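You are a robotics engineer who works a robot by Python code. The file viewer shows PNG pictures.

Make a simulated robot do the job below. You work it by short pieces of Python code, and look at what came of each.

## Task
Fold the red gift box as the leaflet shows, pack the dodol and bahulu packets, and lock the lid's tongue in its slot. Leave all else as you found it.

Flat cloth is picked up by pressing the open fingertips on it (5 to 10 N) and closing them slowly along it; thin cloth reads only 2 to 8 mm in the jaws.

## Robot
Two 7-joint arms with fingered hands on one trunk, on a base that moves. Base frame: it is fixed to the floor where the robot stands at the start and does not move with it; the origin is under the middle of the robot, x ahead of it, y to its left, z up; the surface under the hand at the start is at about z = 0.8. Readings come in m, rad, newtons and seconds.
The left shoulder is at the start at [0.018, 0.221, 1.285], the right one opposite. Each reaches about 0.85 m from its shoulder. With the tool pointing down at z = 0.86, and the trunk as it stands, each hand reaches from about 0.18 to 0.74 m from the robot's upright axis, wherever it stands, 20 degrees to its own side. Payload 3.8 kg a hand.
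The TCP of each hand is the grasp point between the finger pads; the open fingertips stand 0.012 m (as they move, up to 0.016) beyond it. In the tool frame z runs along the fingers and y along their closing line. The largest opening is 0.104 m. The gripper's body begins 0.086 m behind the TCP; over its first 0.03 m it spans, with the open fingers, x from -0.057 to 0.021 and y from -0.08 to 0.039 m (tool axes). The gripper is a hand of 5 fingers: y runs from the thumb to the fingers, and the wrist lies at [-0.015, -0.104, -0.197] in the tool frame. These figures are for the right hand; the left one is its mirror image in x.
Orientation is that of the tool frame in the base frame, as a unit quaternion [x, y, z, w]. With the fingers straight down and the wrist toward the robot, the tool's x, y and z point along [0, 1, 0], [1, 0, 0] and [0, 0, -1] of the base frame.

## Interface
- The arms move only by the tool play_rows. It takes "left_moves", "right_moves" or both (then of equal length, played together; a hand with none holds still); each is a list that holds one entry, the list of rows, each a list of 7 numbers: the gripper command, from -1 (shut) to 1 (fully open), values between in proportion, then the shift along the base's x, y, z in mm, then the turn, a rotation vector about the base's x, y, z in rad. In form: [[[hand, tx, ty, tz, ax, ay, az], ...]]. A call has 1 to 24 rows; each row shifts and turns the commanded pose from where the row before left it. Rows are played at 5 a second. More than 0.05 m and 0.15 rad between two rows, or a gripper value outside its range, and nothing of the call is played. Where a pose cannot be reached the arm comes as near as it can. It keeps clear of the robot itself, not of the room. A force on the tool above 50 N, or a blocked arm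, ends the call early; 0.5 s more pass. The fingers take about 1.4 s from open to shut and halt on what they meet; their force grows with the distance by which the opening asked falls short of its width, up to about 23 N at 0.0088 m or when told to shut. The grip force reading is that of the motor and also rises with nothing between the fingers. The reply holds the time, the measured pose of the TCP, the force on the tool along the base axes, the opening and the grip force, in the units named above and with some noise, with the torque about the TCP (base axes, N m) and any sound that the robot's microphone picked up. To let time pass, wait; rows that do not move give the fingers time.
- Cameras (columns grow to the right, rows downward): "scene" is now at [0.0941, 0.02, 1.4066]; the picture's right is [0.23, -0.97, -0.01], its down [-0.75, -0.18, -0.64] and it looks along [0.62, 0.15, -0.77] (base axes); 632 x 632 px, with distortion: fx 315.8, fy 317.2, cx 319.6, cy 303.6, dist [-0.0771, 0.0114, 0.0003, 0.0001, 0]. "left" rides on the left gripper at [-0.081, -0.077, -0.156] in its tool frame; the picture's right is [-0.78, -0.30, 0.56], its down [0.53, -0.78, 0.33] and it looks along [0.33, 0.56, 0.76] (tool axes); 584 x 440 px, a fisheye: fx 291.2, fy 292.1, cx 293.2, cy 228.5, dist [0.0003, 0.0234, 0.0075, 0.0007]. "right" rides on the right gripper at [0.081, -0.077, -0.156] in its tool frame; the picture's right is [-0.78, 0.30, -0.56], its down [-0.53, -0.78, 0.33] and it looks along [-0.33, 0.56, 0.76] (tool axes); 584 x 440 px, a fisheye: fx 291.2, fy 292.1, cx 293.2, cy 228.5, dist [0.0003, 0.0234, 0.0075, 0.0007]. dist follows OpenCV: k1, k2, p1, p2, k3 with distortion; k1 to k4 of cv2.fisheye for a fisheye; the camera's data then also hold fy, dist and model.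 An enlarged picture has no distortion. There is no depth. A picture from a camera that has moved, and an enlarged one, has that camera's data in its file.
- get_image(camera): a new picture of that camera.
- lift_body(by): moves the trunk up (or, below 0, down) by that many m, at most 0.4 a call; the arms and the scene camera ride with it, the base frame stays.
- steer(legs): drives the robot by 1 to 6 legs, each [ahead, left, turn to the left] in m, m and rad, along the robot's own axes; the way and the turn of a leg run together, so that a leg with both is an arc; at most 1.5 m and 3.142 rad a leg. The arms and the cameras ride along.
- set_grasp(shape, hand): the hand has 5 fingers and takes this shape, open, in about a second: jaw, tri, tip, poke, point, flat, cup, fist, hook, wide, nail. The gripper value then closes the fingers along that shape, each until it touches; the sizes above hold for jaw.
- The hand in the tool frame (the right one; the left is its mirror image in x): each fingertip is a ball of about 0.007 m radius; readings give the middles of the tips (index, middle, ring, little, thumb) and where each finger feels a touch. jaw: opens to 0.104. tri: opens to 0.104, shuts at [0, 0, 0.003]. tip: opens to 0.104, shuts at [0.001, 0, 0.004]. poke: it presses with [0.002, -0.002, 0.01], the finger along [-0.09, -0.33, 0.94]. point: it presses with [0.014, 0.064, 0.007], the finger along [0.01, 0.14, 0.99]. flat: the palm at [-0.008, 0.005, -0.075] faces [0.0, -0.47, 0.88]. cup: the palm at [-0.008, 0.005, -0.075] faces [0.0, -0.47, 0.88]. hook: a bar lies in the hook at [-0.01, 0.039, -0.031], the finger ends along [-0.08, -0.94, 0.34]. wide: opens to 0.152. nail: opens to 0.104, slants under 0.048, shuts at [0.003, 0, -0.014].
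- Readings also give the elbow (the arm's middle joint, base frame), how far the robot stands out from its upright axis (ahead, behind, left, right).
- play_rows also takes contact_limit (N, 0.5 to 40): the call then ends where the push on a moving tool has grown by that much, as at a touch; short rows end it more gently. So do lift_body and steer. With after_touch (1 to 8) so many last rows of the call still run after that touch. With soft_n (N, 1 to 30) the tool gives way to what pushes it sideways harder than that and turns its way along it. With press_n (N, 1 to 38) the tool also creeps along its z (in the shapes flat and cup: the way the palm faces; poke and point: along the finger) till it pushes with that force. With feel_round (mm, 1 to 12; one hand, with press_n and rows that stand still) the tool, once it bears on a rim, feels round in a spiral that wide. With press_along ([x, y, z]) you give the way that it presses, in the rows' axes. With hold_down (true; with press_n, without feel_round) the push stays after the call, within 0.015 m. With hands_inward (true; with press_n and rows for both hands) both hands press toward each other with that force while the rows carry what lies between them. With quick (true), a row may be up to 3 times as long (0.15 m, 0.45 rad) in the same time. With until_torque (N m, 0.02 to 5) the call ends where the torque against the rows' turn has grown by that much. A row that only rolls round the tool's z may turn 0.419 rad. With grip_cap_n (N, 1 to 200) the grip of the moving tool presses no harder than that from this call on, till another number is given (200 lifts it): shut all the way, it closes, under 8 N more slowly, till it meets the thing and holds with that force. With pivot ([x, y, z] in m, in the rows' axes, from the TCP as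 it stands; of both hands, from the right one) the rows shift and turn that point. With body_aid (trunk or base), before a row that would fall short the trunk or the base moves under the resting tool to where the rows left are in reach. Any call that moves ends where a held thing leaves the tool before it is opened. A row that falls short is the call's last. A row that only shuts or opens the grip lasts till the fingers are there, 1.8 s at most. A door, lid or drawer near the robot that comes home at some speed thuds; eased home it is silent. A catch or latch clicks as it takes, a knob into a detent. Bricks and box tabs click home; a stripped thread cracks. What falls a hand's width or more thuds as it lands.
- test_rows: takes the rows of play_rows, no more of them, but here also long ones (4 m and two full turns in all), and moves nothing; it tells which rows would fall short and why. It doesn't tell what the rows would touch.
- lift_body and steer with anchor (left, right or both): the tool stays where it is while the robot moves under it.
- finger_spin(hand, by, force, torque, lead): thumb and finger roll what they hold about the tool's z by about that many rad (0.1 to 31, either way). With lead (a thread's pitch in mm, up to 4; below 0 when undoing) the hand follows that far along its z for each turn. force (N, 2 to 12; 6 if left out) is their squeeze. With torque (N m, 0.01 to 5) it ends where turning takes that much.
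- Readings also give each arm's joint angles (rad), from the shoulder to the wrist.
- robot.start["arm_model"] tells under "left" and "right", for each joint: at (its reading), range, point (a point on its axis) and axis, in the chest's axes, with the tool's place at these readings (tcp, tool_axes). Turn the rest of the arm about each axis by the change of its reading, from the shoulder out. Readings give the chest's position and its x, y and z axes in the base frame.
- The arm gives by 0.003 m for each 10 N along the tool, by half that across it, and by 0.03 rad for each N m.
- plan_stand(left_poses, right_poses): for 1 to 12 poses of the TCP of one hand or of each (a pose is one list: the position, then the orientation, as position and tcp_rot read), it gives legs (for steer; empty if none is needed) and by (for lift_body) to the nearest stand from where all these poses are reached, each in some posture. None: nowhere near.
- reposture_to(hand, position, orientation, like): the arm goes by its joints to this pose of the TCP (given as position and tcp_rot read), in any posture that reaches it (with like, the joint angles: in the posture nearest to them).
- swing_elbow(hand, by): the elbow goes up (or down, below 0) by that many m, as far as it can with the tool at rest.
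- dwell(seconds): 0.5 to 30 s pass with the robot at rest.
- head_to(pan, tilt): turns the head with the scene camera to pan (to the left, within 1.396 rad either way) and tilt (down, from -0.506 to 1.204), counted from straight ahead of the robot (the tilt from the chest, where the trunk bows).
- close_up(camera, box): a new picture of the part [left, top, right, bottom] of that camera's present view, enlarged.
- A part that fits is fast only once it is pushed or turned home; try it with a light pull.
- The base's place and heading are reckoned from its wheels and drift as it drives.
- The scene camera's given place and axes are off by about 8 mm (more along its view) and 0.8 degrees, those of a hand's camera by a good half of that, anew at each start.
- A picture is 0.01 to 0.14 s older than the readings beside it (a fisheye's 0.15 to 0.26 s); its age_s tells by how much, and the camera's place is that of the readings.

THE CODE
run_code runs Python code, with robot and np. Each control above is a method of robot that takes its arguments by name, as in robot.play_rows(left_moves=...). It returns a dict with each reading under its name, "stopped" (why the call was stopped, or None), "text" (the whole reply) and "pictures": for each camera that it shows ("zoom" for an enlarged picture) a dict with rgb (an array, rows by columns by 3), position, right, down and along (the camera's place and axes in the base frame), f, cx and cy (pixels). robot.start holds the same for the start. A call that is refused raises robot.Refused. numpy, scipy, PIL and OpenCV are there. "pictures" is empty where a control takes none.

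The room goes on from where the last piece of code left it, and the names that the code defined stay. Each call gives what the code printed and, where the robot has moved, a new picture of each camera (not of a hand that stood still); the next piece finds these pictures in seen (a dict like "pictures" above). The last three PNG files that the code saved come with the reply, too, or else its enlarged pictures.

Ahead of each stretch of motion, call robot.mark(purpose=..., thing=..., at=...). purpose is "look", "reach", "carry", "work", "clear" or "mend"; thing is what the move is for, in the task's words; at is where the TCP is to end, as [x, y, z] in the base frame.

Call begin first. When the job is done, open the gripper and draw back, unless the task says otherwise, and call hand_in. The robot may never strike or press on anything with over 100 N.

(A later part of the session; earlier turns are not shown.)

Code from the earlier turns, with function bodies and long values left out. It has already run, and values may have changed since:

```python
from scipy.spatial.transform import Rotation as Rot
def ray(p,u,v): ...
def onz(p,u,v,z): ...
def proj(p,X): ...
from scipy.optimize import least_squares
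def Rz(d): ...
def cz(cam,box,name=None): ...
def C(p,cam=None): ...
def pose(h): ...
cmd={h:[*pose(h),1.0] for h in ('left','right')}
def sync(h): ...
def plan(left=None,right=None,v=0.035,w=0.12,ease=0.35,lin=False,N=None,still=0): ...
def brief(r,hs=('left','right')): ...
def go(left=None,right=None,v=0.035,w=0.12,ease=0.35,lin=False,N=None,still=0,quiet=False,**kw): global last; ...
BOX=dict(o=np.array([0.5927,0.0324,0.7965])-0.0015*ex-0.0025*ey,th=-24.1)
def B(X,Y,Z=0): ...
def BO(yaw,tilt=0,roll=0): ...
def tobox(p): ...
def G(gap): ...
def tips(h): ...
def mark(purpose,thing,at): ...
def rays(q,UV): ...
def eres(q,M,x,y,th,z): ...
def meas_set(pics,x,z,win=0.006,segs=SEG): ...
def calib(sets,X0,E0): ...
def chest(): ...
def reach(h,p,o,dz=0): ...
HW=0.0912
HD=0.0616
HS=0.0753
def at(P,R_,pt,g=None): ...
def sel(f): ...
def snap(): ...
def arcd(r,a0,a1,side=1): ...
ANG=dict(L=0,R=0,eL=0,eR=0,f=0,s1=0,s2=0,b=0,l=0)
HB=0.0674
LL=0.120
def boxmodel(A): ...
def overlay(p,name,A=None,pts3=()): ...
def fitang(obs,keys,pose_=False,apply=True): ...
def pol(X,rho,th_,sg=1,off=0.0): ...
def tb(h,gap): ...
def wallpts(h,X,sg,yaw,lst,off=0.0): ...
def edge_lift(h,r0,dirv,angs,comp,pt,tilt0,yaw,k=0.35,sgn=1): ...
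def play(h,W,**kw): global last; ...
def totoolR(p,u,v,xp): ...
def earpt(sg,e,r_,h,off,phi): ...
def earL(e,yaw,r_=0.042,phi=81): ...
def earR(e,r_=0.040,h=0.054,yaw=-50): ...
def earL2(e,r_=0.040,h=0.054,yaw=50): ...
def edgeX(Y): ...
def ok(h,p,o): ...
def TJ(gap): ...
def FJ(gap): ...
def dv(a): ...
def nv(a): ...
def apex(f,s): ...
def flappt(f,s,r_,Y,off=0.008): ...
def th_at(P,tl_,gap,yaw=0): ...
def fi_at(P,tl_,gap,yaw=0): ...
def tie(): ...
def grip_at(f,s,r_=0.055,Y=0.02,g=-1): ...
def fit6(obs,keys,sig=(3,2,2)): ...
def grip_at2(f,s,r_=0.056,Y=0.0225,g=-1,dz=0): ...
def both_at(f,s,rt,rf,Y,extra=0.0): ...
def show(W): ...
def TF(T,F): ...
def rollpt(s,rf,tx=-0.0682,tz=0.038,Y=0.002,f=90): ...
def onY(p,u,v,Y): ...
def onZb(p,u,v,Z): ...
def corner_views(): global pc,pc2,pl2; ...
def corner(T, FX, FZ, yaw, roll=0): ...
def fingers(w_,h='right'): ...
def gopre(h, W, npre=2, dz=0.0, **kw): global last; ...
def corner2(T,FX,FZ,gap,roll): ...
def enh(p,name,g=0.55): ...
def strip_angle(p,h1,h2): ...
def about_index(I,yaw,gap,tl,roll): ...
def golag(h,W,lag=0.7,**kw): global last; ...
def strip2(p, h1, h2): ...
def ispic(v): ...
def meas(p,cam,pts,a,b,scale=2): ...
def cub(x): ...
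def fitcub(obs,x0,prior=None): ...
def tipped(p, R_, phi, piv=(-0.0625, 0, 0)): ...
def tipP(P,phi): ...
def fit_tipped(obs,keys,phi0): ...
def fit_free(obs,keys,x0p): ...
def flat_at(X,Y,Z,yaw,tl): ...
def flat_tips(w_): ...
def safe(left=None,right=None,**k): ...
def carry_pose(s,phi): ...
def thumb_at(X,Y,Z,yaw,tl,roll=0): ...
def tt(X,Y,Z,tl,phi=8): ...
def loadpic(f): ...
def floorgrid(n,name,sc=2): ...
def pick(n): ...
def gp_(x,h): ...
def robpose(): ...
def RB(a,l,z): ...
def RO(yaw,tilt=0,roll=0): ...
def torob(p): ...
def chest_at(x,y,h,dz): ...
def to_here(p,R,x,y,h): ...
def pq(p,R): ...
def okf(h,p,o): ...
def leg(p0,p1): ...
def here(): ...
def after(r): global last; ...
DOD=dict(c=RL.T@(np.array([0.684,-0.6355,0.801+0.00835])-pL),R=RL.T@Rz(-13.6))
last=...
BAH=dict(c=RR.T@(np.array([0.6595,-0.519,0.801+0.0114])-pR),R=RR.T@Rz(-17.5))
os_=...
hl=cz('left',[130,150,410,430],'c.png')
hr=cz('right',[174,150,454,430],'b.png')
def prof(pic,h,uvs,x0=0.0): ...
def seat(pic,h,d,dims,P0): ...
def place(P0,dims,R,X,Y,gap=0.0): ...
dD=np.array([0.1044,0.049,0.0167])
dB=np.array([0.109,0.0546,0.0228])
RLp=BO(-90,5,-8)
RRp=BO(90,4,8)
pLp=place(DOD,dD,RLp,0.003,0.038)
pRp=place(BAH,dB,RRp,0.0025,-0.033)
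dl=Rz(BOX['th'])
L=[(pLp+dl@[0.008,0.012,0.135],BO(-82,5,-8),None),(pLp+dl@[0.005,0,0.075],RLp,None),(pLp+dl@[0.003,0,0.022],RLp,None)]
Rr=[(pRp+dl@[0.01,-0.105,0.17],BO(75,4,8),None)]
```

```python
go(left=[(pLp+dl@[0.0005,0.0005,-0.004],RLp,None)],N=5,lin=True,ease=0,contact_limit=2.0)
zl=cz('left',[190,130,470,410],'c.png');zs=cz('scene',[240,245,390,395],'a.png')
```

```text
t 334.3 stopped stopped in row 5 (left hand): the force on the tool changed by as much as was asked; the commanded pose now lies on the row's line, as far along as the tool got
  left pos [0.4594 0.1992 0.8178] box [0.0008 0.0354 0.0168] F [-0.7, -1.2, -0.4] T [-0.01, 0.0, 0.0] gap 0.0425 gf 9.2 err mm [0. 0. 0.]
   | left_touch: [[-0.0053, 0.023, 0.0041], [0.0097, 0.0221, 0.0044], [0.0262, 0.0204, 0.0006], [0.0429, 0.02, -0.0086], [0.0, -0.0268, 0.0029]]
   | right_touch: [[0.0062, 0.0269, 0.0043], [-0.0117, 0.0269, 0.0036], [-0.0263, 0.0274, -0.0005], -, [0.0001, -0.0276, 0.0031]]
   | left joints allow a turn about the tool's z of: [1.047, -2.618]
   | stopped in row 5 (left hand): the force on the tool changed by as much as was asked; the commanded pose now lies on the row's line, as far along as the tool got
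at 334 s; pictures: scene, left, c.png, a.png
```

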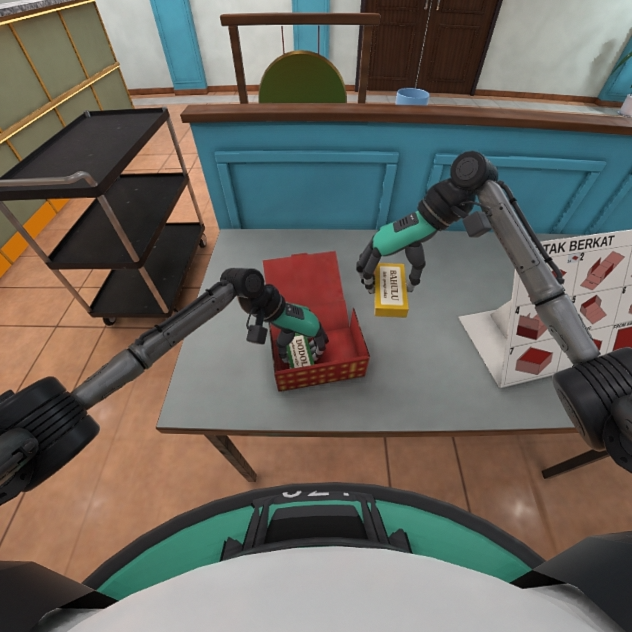

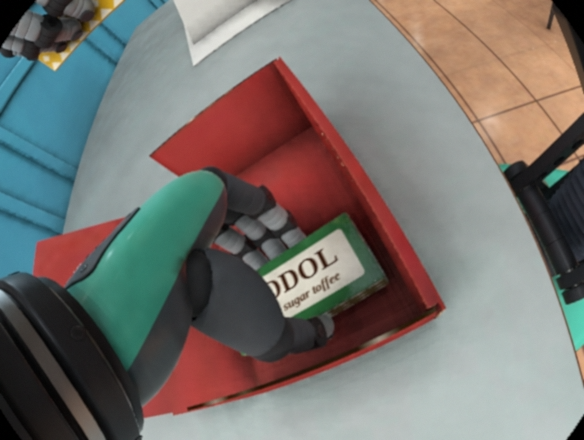

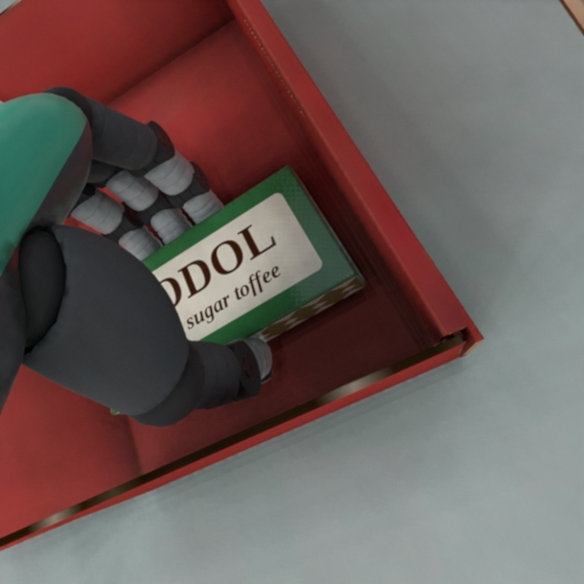

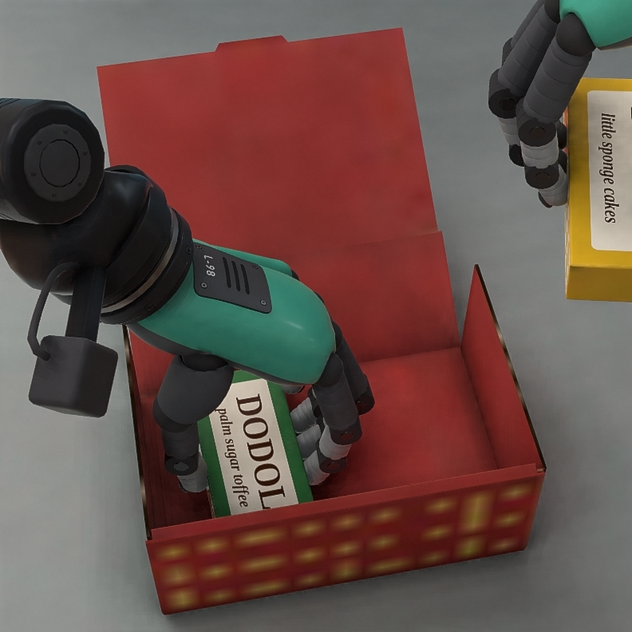

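```python
def rowsof(h,W,**k):
    rows,end=plan(**{h:W},**k);return [list(map(float,r_)) for r_ in rows[h]],end[h]
def duo(RW,ends,check=True,**kw):
    global last
    n=max(len(a) for a in RW.values())
    RW={h:a+[[a[-1][0],0,0,0,0,0,0]]*(n-len(a)) for h,a in RW.items()}
    k=int(np.ceil(n/24));m=int(np.ceil(n/k))
    for i in range(0,n,m):
        last=robot.play_rows(**{h+'_moves':[a[i:i+m]] for h,a in RW.items()},**kw)
        if i+m<n and not last['stopped']:
            for l in last['text'].split('\n'):
                if 'heard' in l or 'short' in l: print('   |',l)
        if last['stopped']: break
    for h in RW:
        cmd[h]=list(ends[h])
        if last['stopped']: sync(h)
    brief(last,list(RW));return last
RBs=BO(30,0,-66)
TH=np.array([0,-0.0606,0.0015])
pBc=B(-0.0636-0.0078,0.066,0.056)-RBs@TH      # thumb just short of the front wall
pBs=pBc+dl@[-0.018,0.012,0.003]
print(tobox(pBc),tobox(pBc+RBs@[-0.081,-0.077,-0.156]),[tobox(pBc+RBs@np.array(t)).round(3) for t in [[-0.006,0.059,0.003],[0.0274,0.0596,0.0],[0.043,0.056,-0.018],[0.058,0.03,-0.1]]])
reach('left',pBc,RBs)
p0=cmd['left'][0].copy();g0=G(0.058)
cmd['left'][2]=g0
L=[(p0+dl@[0,-0.003,0.045],RLp,g0),(p0+dl@[-0.002,0.0,0.10],RLp,g0),(B(-0.02,0.09,0.16),BO(-55,3,-18),G(0.08)),(B(-0.04,0.14,0.14),BO(-10,0,-42),1.0),(pBs+dl@[-0.006,0.012,0.03],BO(23,0,-61),1.0),(pBs,RBs,1.0)]
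aL,eL=rowsof('left',L,v=0.03,w=0.13)
Rr=[(pRp+dl@[0.008,-0.012,0.125],BO(88,4,8),None),(pRp+dl@[0.005,0,0.075],RRp,None),(pRp+dl@[0.003,0,0.022],RRp,None)]
aR,eR=rowsof('right',Rr,v=0.024,w=0.12)
print(len(aL),len(aR),safe(left=L,v=0.03,w=0.13),safe(right=Rr))
# fingertip track of the left hand
p=p0.copy();R=cmd['left'][1].copy()
for r_ in aL:
    p=p+np.array(r_[1:4])/1000;R=Rot.from_rotvec(r_[4:]).as_matrix()@R;gp=(r_[0]+1)*0.052
    print(tobox(p).round(3),'thumb',tobox(p+R@TJ(gp)).round(3),'ring',tobox(p+R@(FJ(gp)+[0.027,0,-0.004])).round(3),'index',tobox(p+R@(FJ(gp)+[-0.006,0,0])).round(3))
cmd['left'][2]=-1
```

```text
[-0.0196  0.0975  0.0566] [-0.1411  0.1539  0.1941] [array([0.034, 0.122, 0.061]), array([0.026, 0.137, 0.032]), array([0.012, 0.155, 0.025]), array([-0.051,  0.212,  0.044])]
left [0.435 0.26  0.858] [-0.41  0.38 -0.43  1.92  2.12  0.33 -0.59] 0.0 0.0 elbow [-0.01  0.54  1.02] wrist [0.25 0.36 0.92]
23 10 True True
[0.001 0.033 0.036] thumb [0.001 0.07  0.037] ring [ 0.027 -0.002  0.029] index [-0.006 -0.002  0.03 ]
[0.001 0.032 0.058] thumb [0.    0.069 0.059] ring [ 0.028 -0.003  0.051] index [-0.006 -0.003  0.052]
[0.    0.033 0.084] thumb [0.    0.069 0.085] ring [ 0.027 -0.002  0.077] index [-0.006 -0.002  0.078]
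[-0.001  0.035  0.111] thumb [-0.001  0.071  0.112] ring [ 0.026 -0.001  0.104] index [-0.007 -0.001  0.105]
[-0.003  0.038  0.125] thumb [-0.006  0.076  0.126] ring [0.027 0.004 0.118] index [-0.006  0.001  0.12 ]
[-0.006  0.047  0.138] thumb [-0.014  0.086  0.138] ring [0.028 0.014 0.13 ] index [-0.005  0.008  0.132]
[-0.01   0.06   0.148] thumb [-0.023  0.1    0.148] ring [0.028 0.029 0.14 ] index [-0.004  0.019  0.143]
[-0.015  0.074  0.156] thumb [-0.034  0.114  0.156] ring [0.027 0.046 0.147] index [-0.002  0.032  0.151]
[-0.019  0.087  0.16 ] thumb [-0.045  0.126  0.16 ] ring [0.027 0.063 0.149] index [0.    0.045 0.155]
[-0.023  0.097  0.16 ] thumb [-0.054  0.134  0.159] ring [0.027 0.077 0.149] index [0.003 0.056 0.157]
[-0.027  0.108  0.158] thumb [-0.064  0.141  0.156] ring [0.027 0.092 0.147] index [0.005 0.069 0.157]
[-0.03   0.118  0.155] thumb [-0.074  0.148  0.153] ring [0.026 0.107 0.143] index [0.007 0.082 0.155]
[-0.034  0.128  0.152] thumb [-0.082  0.152  0.149] ring [0.024 0.122 0.139] index [0.01  0.095 0.153]
[-0.037  0.135  0.148] thumb [-0.09   0.154  0.145] ring [0.023 0.135 0.133] index [0.012 0.108 0.149]
[-0.039  0.139  0.143] thumb [-0.096  0.152  0.141] ring [0.022 0.145 0.127] index [0.015 0.118 0.144]
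[-0.04   0.14   0.138] thumb [-0.099  0.146  0.136] ring [0.021 0.151 0.12 ] index [0.017 0.125 0.14 ]
[-0.041  0.138  0.132] thumb [-0.1    0.138  0.129] ring [0.018 0.155 0.113] index [0.017 0.13  0.135]
[-0.042  0.135  0.124] thumb [-0.101  0.129  0.121] ring [0.015 0.158 0.105] index [0.017 0.134 0.128]
[-0.043  0.132  0.115] thumb [-0.1    0.119  0.112] ring [0.012 0.158 0.094] index [0.016 0.136 0.119]
[-0.043  0.127  0.104] thumb [-0.099  0.109  0.102] ring [0.009 0.158 0.083] index [0.015 0.138 0.108]
[-0.044  0.123  0.093] thumb [-0.098  0.099  0.092] ring [0.006 0.157 0.07 ] index [0.013 0.138 0.096]
[-0.042  0.117  0.078] thumb [-0.094  0.089  0.077] ring [0.005 0.154 0.054] index [0.013 0.137 0.082]
[-0.038  0.109  0.06 ] thumb [-0.088  0.078  0.059] ring [0.008 0.148 0.035] index [0.016 0.134 0.063]
at 334 s; pictures: scene
```

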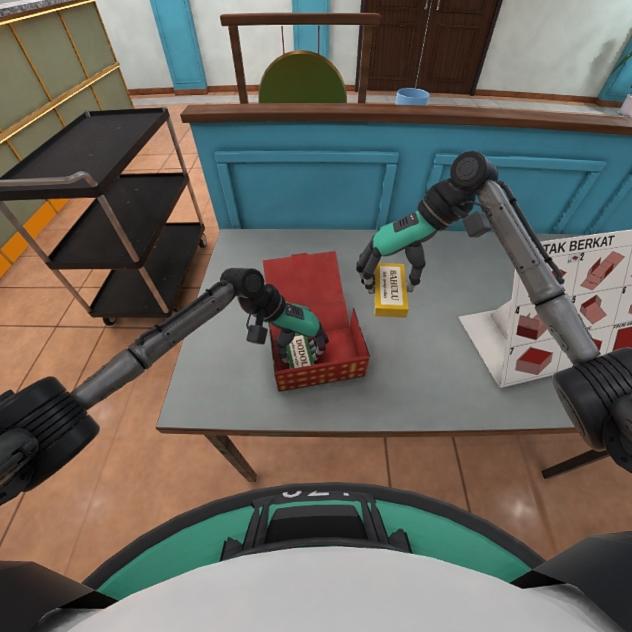

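```python
aR,eR=rowsof('right',Rr,N=13)
mark('clear','dodol packet',p0)
last=robot.play_rows(left_moves=[[[g0,0,0,0,0,0,0]]]);cmd['left'][2]=g0
print(last['left_finger_gap'],last.get('left_touch'),last['left_contact_force'])
mark('carry','bahulu packet',pRp)
duo({'left':aL,'right':[[-1,0,0,0,0,0,0]]*9+aR},{'left':eL,'right':eR})
zs=cz('scene',[240,245,390,395],'a.png');zr=cz('right',[114,130,394,410],'b.png')
```

```text
0.0571 None [0.9, -1.1, -0.2]
t 340.8 stopped None
  left pos [0.4179 0.2718 0.8613] box [-0.0364  0.1103  0.0603] F [0.0, 0.4, 0.2] T [-0.03, -0.03, 0.0] gap 0.1019 gf 0.2 err mm [1.1 0.9 0.7]
  right pos [0.4666 0.1315 0.843 ] box [ 0.004  -0.0326  0.042 ] F [0.4, 0.0, 0.0] T [0.0, 0.02, 0.0] gap 0.05 gf 9.0 err mm [-0.4 -0.5 -0.4]
   | right_touch: [[0.0061, 0.0285, 0.0042], [-0.0105, 0.0268, 0.0032], [-0.0269, 0.0272, -0.0002], [-0.0424, 0.0252, -0.012], [0.0002, -0.0279, 0.0031]]
   | left joints allow a turn about the tool's z of: [5.061, -0.175]
   | right joints allow a turn about the tool's z of: [2.618, -0.873]
at 341 s; pictures: scene, right, left, a.png, b.png
```

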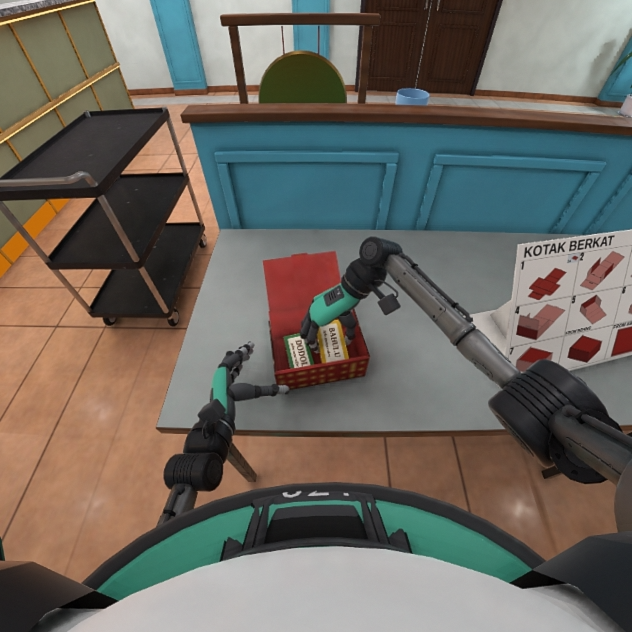

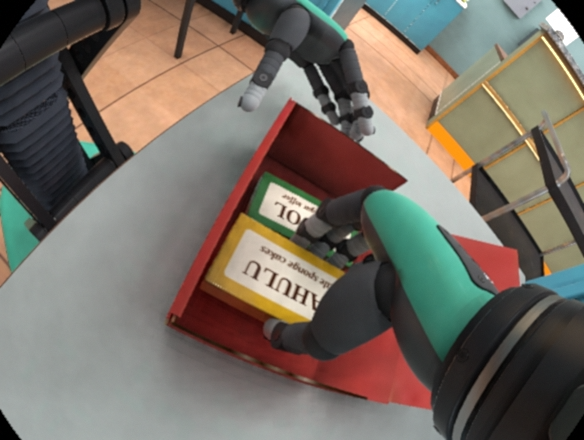

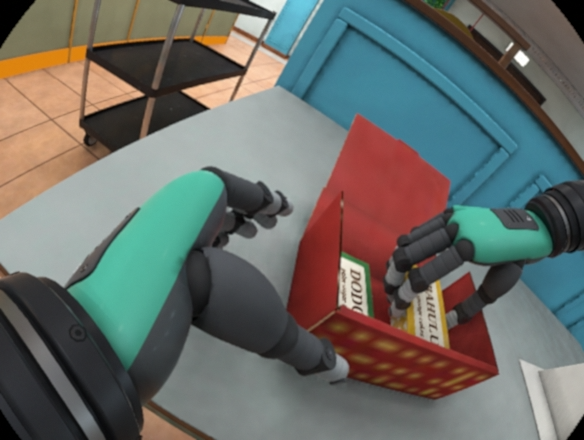

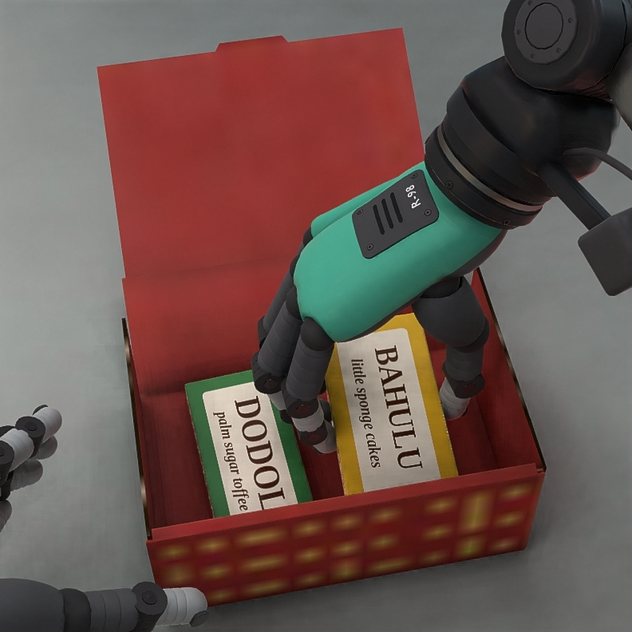

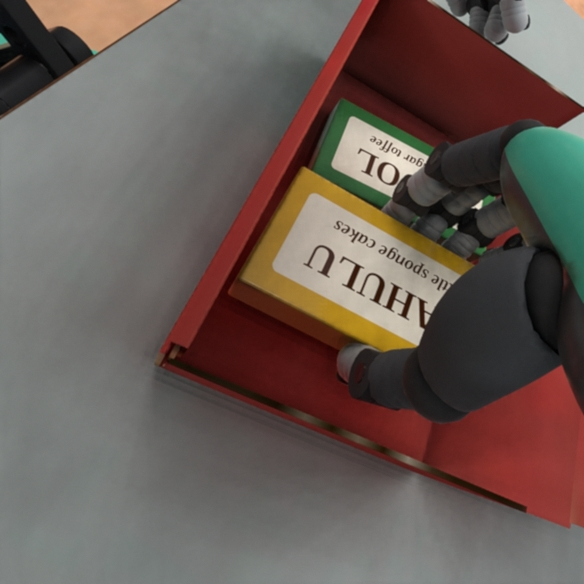

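```python
zt=0.801+0.0018+0.0167
for n,uv in (('dodol rear L',(186,383)),('dodol inner',(314,499)),('dodol outer',(216,518))): print(n,tobox(onz(C(zs),*uv,zt)).round(4))
print('dodol front L',tobox(onz(C(zr),342,98,zt)).round(4))
p,R=pose('right');Rp=R@BAH['R']
for k in ((-1,1,1),(-1,-1,1),(1,-1,1),(-1,-1,0)):
    P=p+R@BAH['c']+Rp@(np.array([k[0]/2,k[1]/2,k[2]-0.5])*dB);print(k,tobox(P).round(4),proj(C(zs),P).round(0),proj(C(zr),P).round(0))
print([tobox(t).round(4) for t in tips('right')])
print('flap top',tobox(onz(C(zr),190,346,0.801+0.079)).round(4),tobox(onz(C(zr),300,140,0.801+0.079)).round(4))
```

```text
dodol rear L [0.0563 0.0639 0.0185]
dodol inner [-0.0251  0.0088  0.0185]
dodol outer [-0.0264  0.0587  0.0185]
dodol front L [-0.0462  0.056   0.0185]
(-1, 1, 1) [-0.0494 -0.0055  0.0465] [[352. 510.]] [[305. 163.]]
(-1, -1, 1) [-0.0495 -0.06    0.0493] [[464. 489.]] [[245. 279.]]
(1, -1, 1) [ 0.0595 -0.0603  0.0492] [[413. 310.]] [[488. 395.]]
(-1, -1, 0) [-0.0495 -0.0612  0.0265] [[462. 511.]] [[233. 293.]]
[array([-0.0022, -0.0007,  0.037 ]), array([ 0.0146, -0.0016,  0.0349]), array([ 0.032 , -0.0005,  0.036 ]), array([0.0475, 0.0004, 0.0461]), array([ 0.0037, -0.0666,  0.0415])]
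flap top [-0.0562 -0.09    0.079 ] [-0.0568 -0.0166  0.079 ]
at 341 s; pictures: none, as the robot has not moved
```

```python
go(right=[(pRp+dl@[0.0003,-0.001,-0.004],RRp,None)],N=5,lin=True,ease=0,contact_limit=2.0)
zs=cz('scene',[240,245,390,395],'a.png');zr=cz('right',[114,130,394,410],'b.png')
```

```text
t 342.5 stopped stopped in row 5 (right hand): the force on the tool changed by as much as was asked; the commanded pose now lies on the row's line, as far along as the tool got
  right pos [0.4656 0.1302 0.8252] box [ 0.0029 -0.0338  0.0242] F [-0.9, 0.4, 0.3] T [0.01, 0.01, 0.01] gap 0.0495 gf 9.1 err mm [0. 0. 0.]
   | right_touch: [[0.0068, 0.0279, 0.0043], [-0.0112, 0.0271, 0.0041], [-0.028, 0.0264, -0.0001], [-0.0409, 0.0264, -0.0119], [-0.0003, -0.0284, 0.0027]]
   | right joints allow a turn about the tool's z of: [2.443, -0.698]
   | stopped in row 5 (right hand): the force on the tool changed by as much as was asked; the commanded pose now lies on the row's line, as far along as the tool got
at 342 s; pictures: scene, right, a.png, b.png
```

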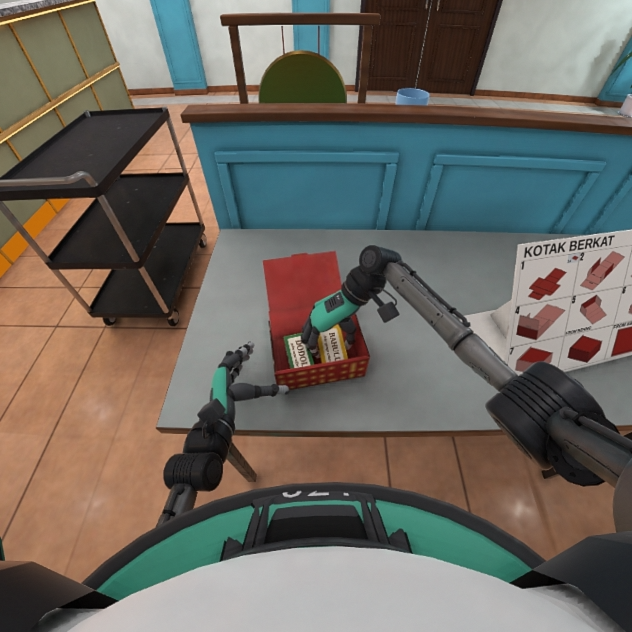

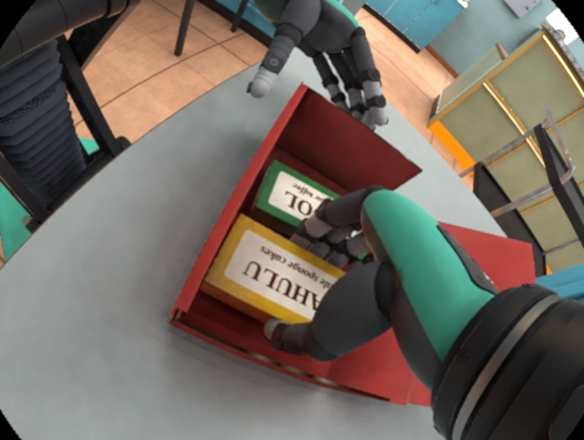

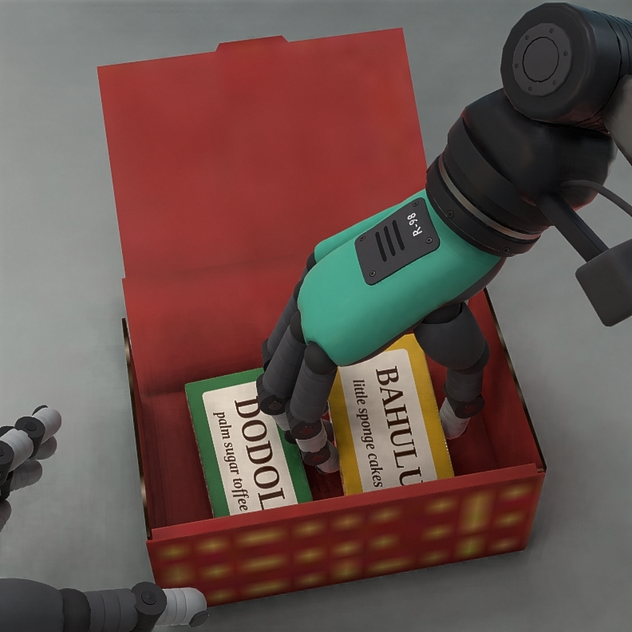

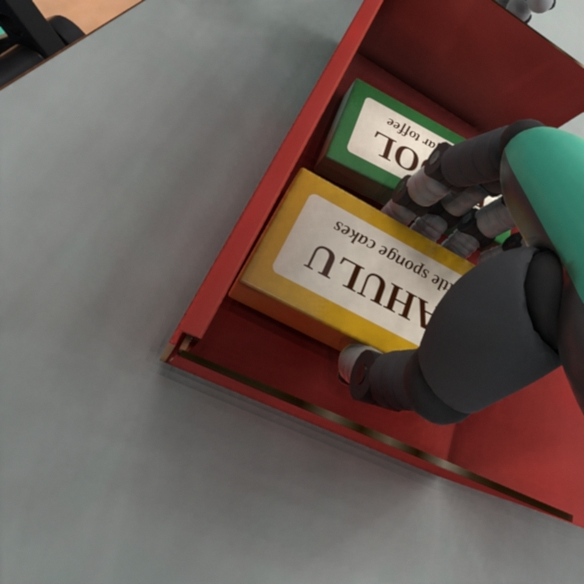

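```python
z1=cz('scene',[280,315,360,375],'a.png');z2=cz('left',[325,235,485,375],'c.png')
p,R=pose('right');Rp=R@BAH['R']
for k in ((-1,1,0),(-1,-1,0),(1,-1,0),(1,1,0),(1,-1,1)):
    P=p+R@BAH['c']+Rp@(np.array([k[0]/2,k[1]/2,k[2]-0.5])*dB);print(k,tobox(P).round(4),proj(C(z1),P).round(0))
print([tobox(t).round(4) for t in tips('right')]);print(last.get('right_mean force'),last['right_contact_force'])
```

```text
(-1, 1, 0) [-0.0504 -0.0079  0.0058] [[352. 563.]]
(-1, -1, 0) [-0.0506 -0.0624  0.0085] [[552. 524.]]
(1, -1, 0) [ 0.0584 -0.0627  0.0087] [[461. 193.]]
(1, 1, 0) [ 0.0585 -0.0082  0.006 ] [[279. 226.]]
(1, -1, 1) [ 0.0584 -0.0616  0.0314] [[461. 148.]]
[array([-0.0033, -0.002 ,  0.0193]), array([ 0.0131, -0.0019,  0.0171]), array([ 0.0309, -0.0017,  0.0183]), array([ 0.0454, -0.0015,  0.0288]), array([ 0.0026, -0.0678,  0.0236])]
None [-0.9, 0.4, 0.3]
at 342 s; pictures: a.png, c.png
```

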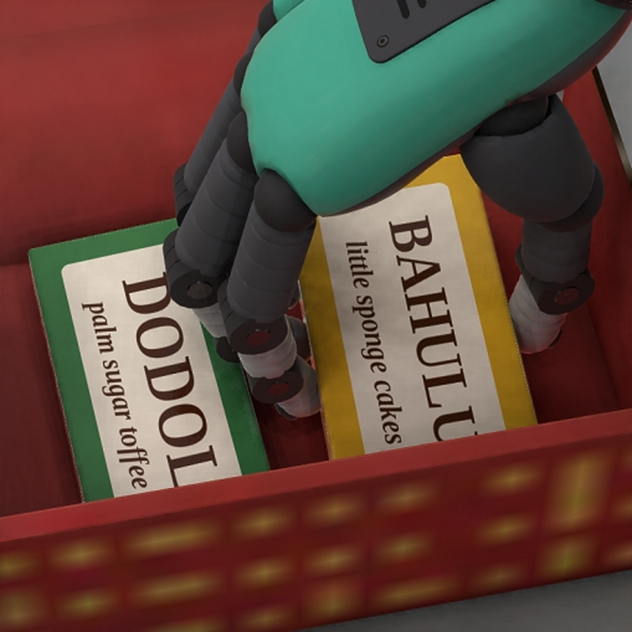

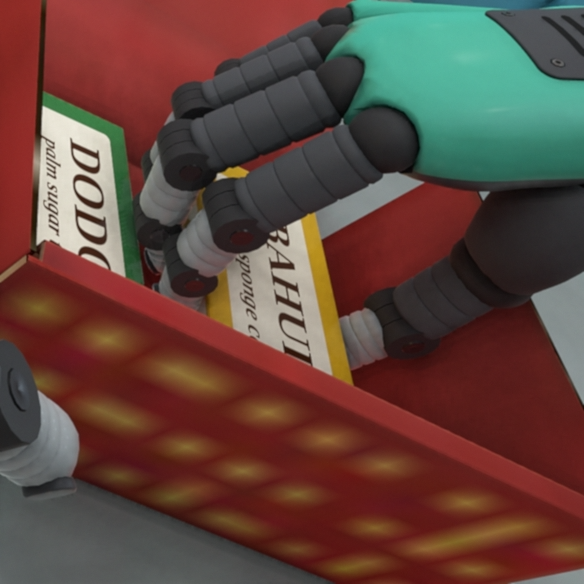

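```python
g1=G(0.0615)
mark('clear','bahulu packet',cmd['right'][0])
last=robot.play_rows(right_moves=[[[-1,-1.0,0,-2.5,0,0,0],[g1,0,0,0,0,0,0]]])
cmd['right'][0]=cmd['right'][0]+[-0.001,0,-0.0025];cmd['right'][2]=g1
brief(last,['right'])
p0=cmd['right'][0].copy()
RA=BO(0,4,8);GA=0.06
pA0=B(0.2005,0.011,0.093)
Rr=[(p0+dl@[0,0.003,0.045],RRp,g1),(p0+dl@[0.002,0.003,0.10],RRp,g1),(B(0.095,-0.012,0.165),BO(48,4,8),G(GA)),(B(0.185,0.007,0.152),BO(9,4,8),G(GA)),(pA0+[0,0,0.032],RA,G(GA)),(pA0,RA,G(GA))]
reach('right',pA0,RA);reach('right',*Rr[3][:2])
good=safe(right=Rr,v=0.03,w=0.13) and safe(left=[(pBc,RBs,1.0)])
if good and last.get('right_touch') is None:
    aR,eR=rowsof('right',Rr,v=0.03,w=0.13)
    aL,eL=rowsof('left',[(pBc,RBs,1.0)],N=5)
    mark('reach','lid',pA0)
    duo({'right':aR,'left':[[1.0,0,0,0,0,0,0]]*(len(aR)-6)+aL},{'left':eL,'right':eR})
    zs=cz('scene',[240,235,400,395],'a.png');zr=cz('right',[114,130,394,410],'b.png');zl=cz('left',[270,90,520,410],'c.png')
```

```text
t 344.0 stopped None
  right pos [0.4645 0.1294 0.8219] box [ 0.0018 -0.0346  0.0209] F [0.7, -1.9, 2.8] T [0.07, -0.05, -0.03] gap 0.063 gf 0.0 err mm [-0.1 -0.8 -0.8]
   | right_touch: [-, [-0.0108, 0.0532, -0.0011], -, -, [0.0004, -0.054, -0.0174]]
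   | right joints allow a turn about the tool's z of: [2.443, -0.698]
right [0.66  0.186 0.894] [ 0.88 -0.11 -0.58  0.81  0.26 -1.02  0.42] 0.0 0.0 elbow [0.27 0.02 1.11] wrist [0.57 0.14 1.09]
right [0.645 0.182 0.953] [ 0.85 -0.06 -0.52  1.05  0.35 -1.21  0.24] 0.0 0.0 elbow [0.26 0.   1.1 ] wrist [0.57 0.12 1.15]
at 344 s; pictures: scene, right
```

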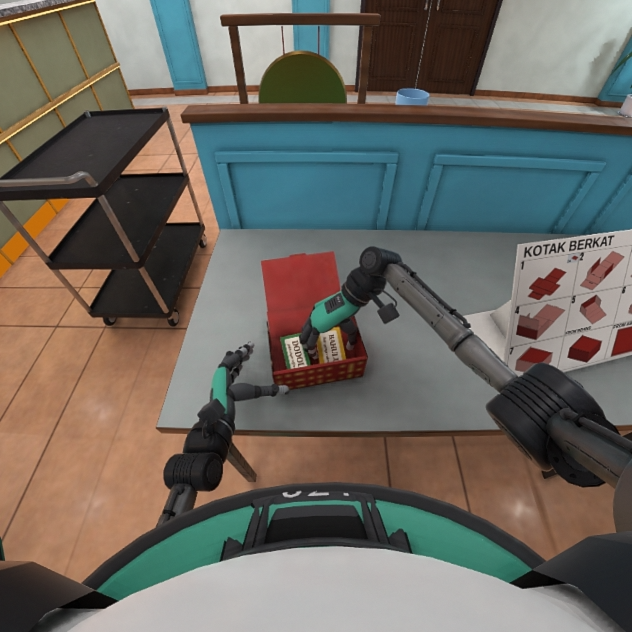

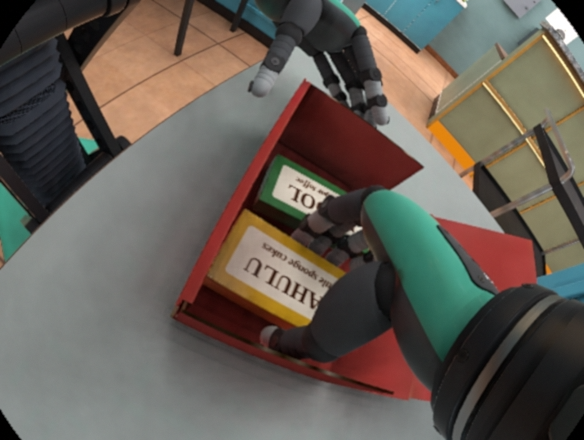

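```python
zs=cz('scene',[240,245,390,395],'a.png');zr=cz('right',[114,130,394,410],'b.png');z2=cz('left',[280,175,510,405],'c.png');print(last['right_fingertips'])
```

```text
[[0.0063, 0.0383, 0.004], [-0.011, 0.0397, 0.003], [-0.0277, 0.0382, 0.0001], [-0.0427, 0.0372, -0.0126], [-0.0005, -0.0379, 0.0031]]
at 344 s; pictures: a.png, b.png, c.png
```

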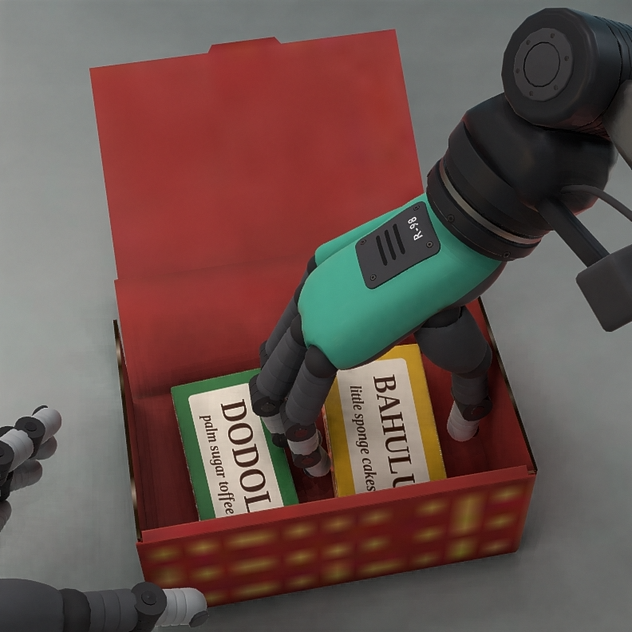

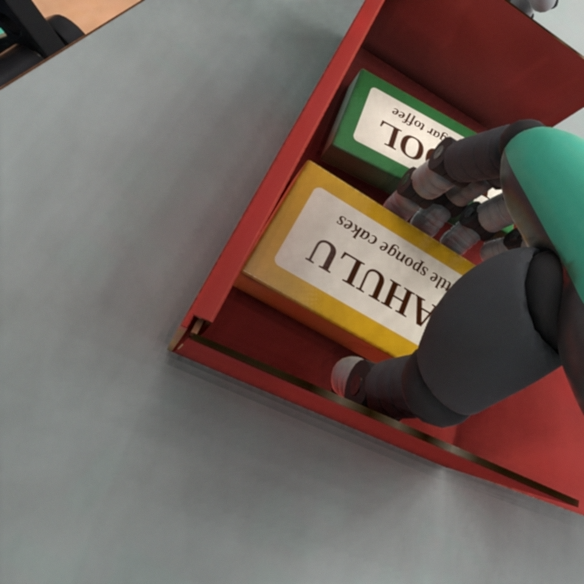

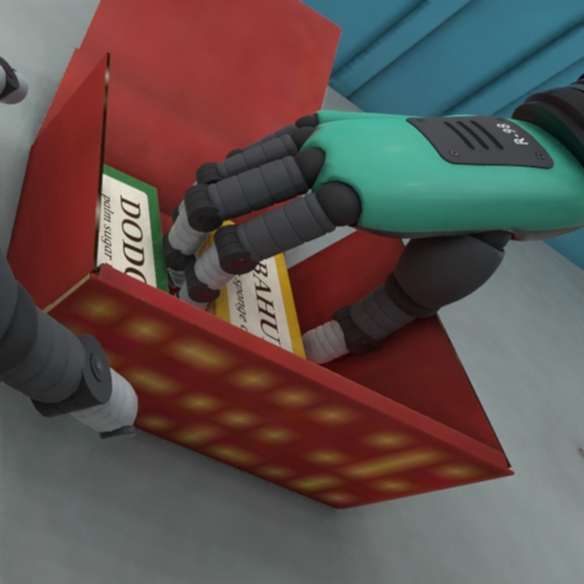

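```python
os2=(zs,{'bfL':(153,616),'bfR':(517,551),'ftL':(137,543),'ftR':(536,474),'tbL':(114,321),'btL':(114,281),'lidL':(90,69),'lidR':(395,30)})
o_old=BOX['o'].copy();th_old=BOX['th']
fitang([(zs,{k:os_[1][k] for k in os2[1]})],[],pose_=True);oa=BOX['o'].copy();ta=BOX['th']
fitang([os2],[],pose_=True)
BOX['o']=o_old+(BOX['o']-oa);BOX['th']=th_old+BOX['th']-ta;print(BOX)
dl=Rz(BOX['th'])
RBs=BO(30,0,-66);pBc=B(-0.0636-0.0078,0.066,0.056)-RBs@TH
RA=BO(0,4,8);pA0=B(0.2005,0.011,0.093)
Rr=[(p0+dl@[0,0.0008,0.012],RRp,G(0.06)),(p0+dl@[0,0.006,0.05],RRp,G(0.06)),(p0+dl@[0.002,0.008,0.10],RRp,G(0.06)),(B(0.095,-0.012,0.165),BO(48,4,8),G(GA)),(B(0.185,0.007,0.152),BO(9,4,8),G(GA)),(pA0+[0,0,0.032],RA,G(GA)),(pA0,RA,G(GA))]
Rr=[(p,R,g1) for p,R,g in Rr]
good=safe(right=Rr,v=0.03,w=0.13) and safe(left=[(pBc,RBs,1.0)])
if good:
    aR,eR=rowsof('right',Rr,v=0.028,w=0.13)
    # a gentle first row off the dodol
    r0=aR[0];aR=[[r0[0],0,0,5.0,0,0,0],[r0[0],r0[1],r0[2],r0[3]-5.0]+r0[4:]]+aR[1:]
    print(np.round(aR[:4],2))
    aL,eL=rowsof('left',[(pBc,RBs,1.0)],N=5)
    mark('reach','lid',pA0)
    duo({'right':aR,'left':[[1.0,0,0,0,0,0,0]]*(len(aR)-6)+aL},{'left':eL,'right':eR})
    zs=cz('scene',[240,235,400,395],'a.png');zr=cz('right',[114,130,394,410],'b.png');zl=cz('left',[220,80,540,400],'c.png')
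```

```text
{} [0.4595 0.1626 3.4415] res mm [1.  1.1 0.4 0.2 0.7 0.9 0.8 1.2]
{} [0.4589 0.1674 3.416 ] res mm [1.1 1.  0.2 0.5 0.7 0.7 0.7 1.1]
{'o': array([0.4601, 0.1686, 0.801 ]), 'th': np.float64(3.324420983370038)}
[[ 0.18  0.    0.    5.    0.    0.    0.  ]
 [ 0.18 -0.09  1.51 13.4  -0.01  0.    0.  ]
 [ 0.18 -0.21  3.31 20.96  0.    0.    0.  ]
 [ 0.18  0.11  1.84 24.7   0.    0.    0.  ]]
t 348.7 stopped None
  right pos [0.6591 0.1937 0.8935] box [0.2001 0.0135 0.0925] F [-0.8, -0.4, -0.1] T [-0.01, 0.02, 0.02] gap 0.0626 gf 0.1 err mm [-0.5  2.4 -0.5]
  left pos [0.4345 0.265  0.8592] box [-0.02    0.0977  0.0582] F [-0.4, 0.0, 0.0] T [0.0, -0.01, -0.03] gap 0.1019 gf 0.1 err mm [-0.4  0.2  1.6]
   | left joints allow a turn about the tool's z of: [5.061, -0.175]
   | right joints allow a turn about the tool's z of: [0.698, -0.698]
at 349 s; pictures: scene, right, left, a.png, b.png, c.png
```

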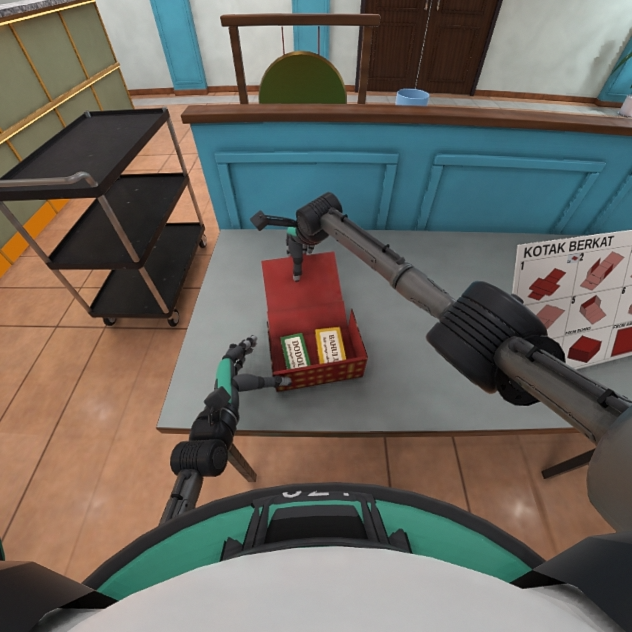

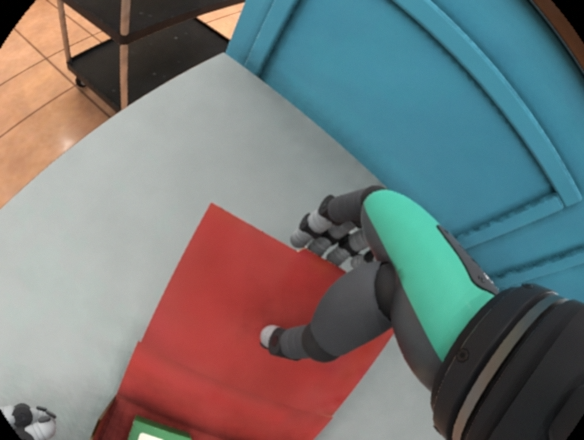

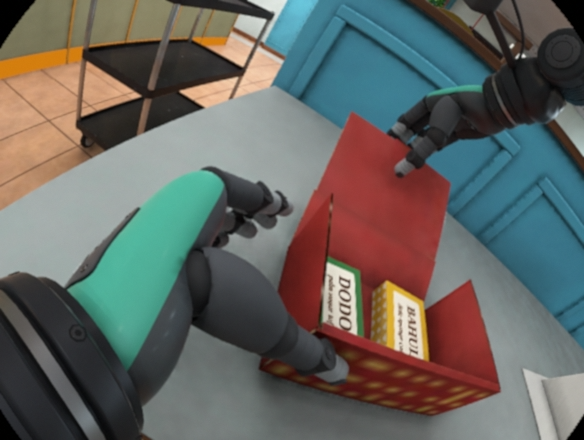

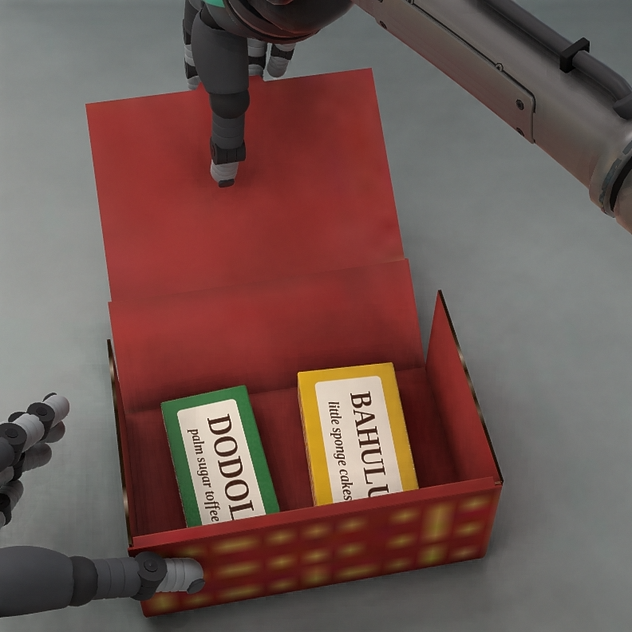

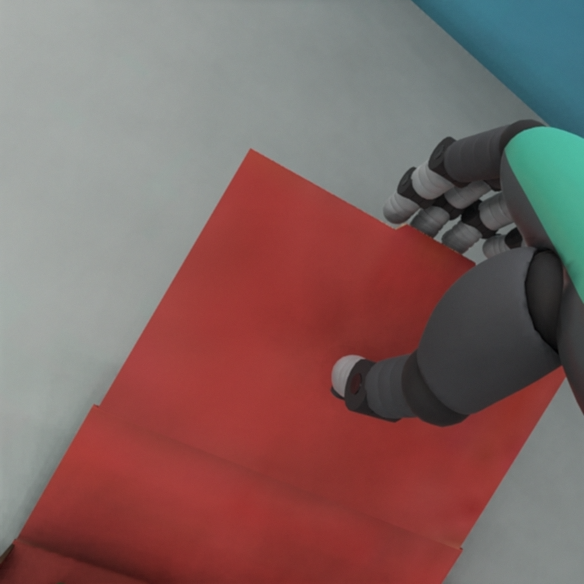

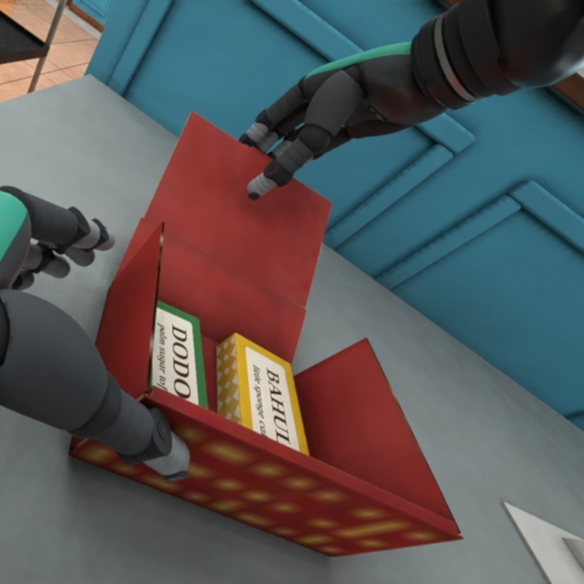

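```python
os3=(zs,{'bfL':(143,616),'bfR':(484,556),'ftR':(502,484),'tbL':(108,340),'tbR':(441,291),'btL':(108,302),'btR':(408,259),'lidL':(86,104),'lidR':(371,68)})
or3=(zr,{'lidL':(251,148),'btL':(93,405),'btR':(463,548)})
ol3=(zl,{'lidL':(192,111),'lidR':(332,202),'tbL':(163,223),'tbR':(367,339),'ftR':(463,539),'btR':(307,309),'btL':(142,218),'bfL':(68,455)})
fitang([os3,or3,ol3],['b','l'],pose_=True,apply=False)
print(HB,LL,HD,HW,HS,last['right_fingertips'])
FM=np.array([-0.011,0.0385,0.0038])      # middle fingertip in the tool frame
def lidpt(b,l,d,r,Y=0.0):
    cb,sb=np.cos(np.radians(b)),np.sin(np.radians(b));c,s=np.cos(np.radians(b+l)),np.sin(np.radians(b+l))
    return B(HD+HB*cb+d*c+r*s,Y,0.0013+HB*sb+d*s-r*c)
W=[]
for b,l,d,r,t in [(35,2,0.1095,0.0135,4),(47,10,0.105,0.0085,4),(58,16,0.103,0.0075,3),(68,23,0.1008,0.0075,2),(77,30,0.0988,0.0075,1),(84,39,0.0968,0.0075,0),(87.5,53,0.0947,0.0075,-1),(88,72,0.0923,0.0075,-2)]:
    R=BO(0,t,8);P=lidpt(b,l,d,r);W.append((P-R@FM,R,None));print(b,l,tobox(P).round(4),tobox(W[-1][0]).round(4))
print(safe(right=W,v=0.022))
```

```text
{'b': np.float64(35.8), 'l': np.float64(-0.9)} [0.4609 0.168  3.3989] res mm [1.7 2.3 1.7 0.6 2.1 1.4 0.6 2.6 1.7 1.1 1.2 3.9 1.2 2.9 2.9 2.4 0.9 4.1 2.8 1.3]
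0.0674 0.12 0.0616 0.0912 0.0753 [[0.0063, 0.0383, 0.004], [-0.0105, 0.038, 0.0037], [-0.0273, 0.0383, -0.0009], [-0.043, 0.0393, -0.0121], [-0.0005, -0.0379, 0.0031]]
35 2 [0.2124 0.     0.0951] [0.1743 0.0104 0.103 ]
47 10 [ 0.1719 -0.      0.134 ] [0.1338 0.0104 0.142 ]
58 16 [ 0.1329 -0.      0.1554] [0.0947 0.0104 0.1627]
68 23 [ 0.0926 -0.      0.1647] [0.0543 0.0104 0.1713]
77 30 [0.055  0.     0.1636] [0.0166 0.0104 0.1696]
84 39 [0.0222 0.     0.1536] [-0.0163  0.0104  0.1589]
87.5 53 [-0.0038  0.      0.1347] [-0.0423  0.0104  0.1393]
88 72 [-0.0202 -0.      0.1073] [-0.0589  0.0104  0.1112]
True
at 349 s; pictures: scene
```

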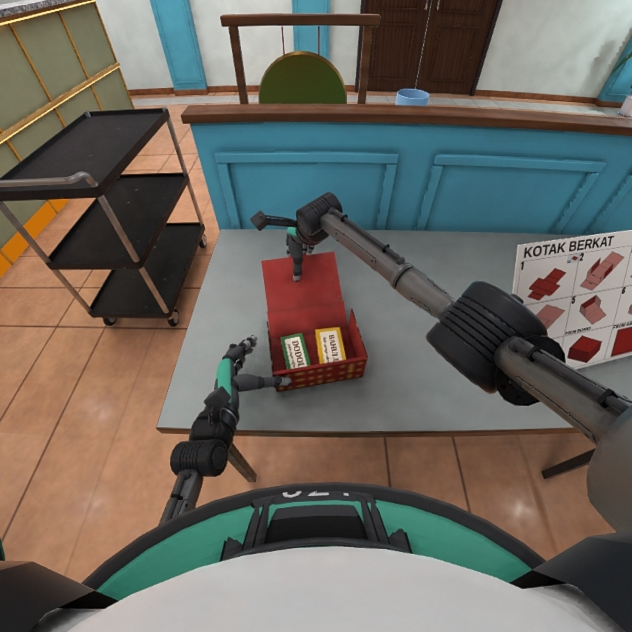

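```python
mark('work','lid',W[-1][0])
go(right=W,v=0.02)
brief(last,['left'])
zs=cz('scene',[250,285,380,415],'a.png');zr=cz('right',[114,130,394,410],'b.png');zl=cz('left',[240,130,530,420],'c.png')
```

```text
t 352.8 stopped None
  right pos [0.3996 0.1767 0.9122] box [-0.0599  0.0115  0.1112] F [0.4, -0.3, 0.4] T [0.0, -0.01, 0.04] gap 0.0622 gf 0.1 err mm [-1.1  1.1 -0. ]
   | left_touch: [-, -, -, -, [-0.0028, -0.0424, -0.0139]]
   | right_touch: [-, [-0.0152, 0.0364, 0.0122], -, -, -]
   | right joints allow a turn about the tool's z of: [1.047, -4.189]
t 352.8 stopped None
  left pos [0.434  0.2646 0.8588] box [-0.0205  0.0973  0.0578] F [-1.0, 0.1, -1.0] T [-0.05, 0.01, -0.03] gap 0.0998 gf 0.1 err mm [-0.9 -0.2  1.2]
   | left_touch: [-, -, -, -, [-0.0028, -0.0424, -0.0139]]
   | right_touch: [-, [-0.0152, 0.0364, 0.0122], -, -, -]
   | right joints allow a turn about the tool's z of: [1.047, -4.189]
at 353 s; pictures: scene, right, a.png, b.png, c.png
```

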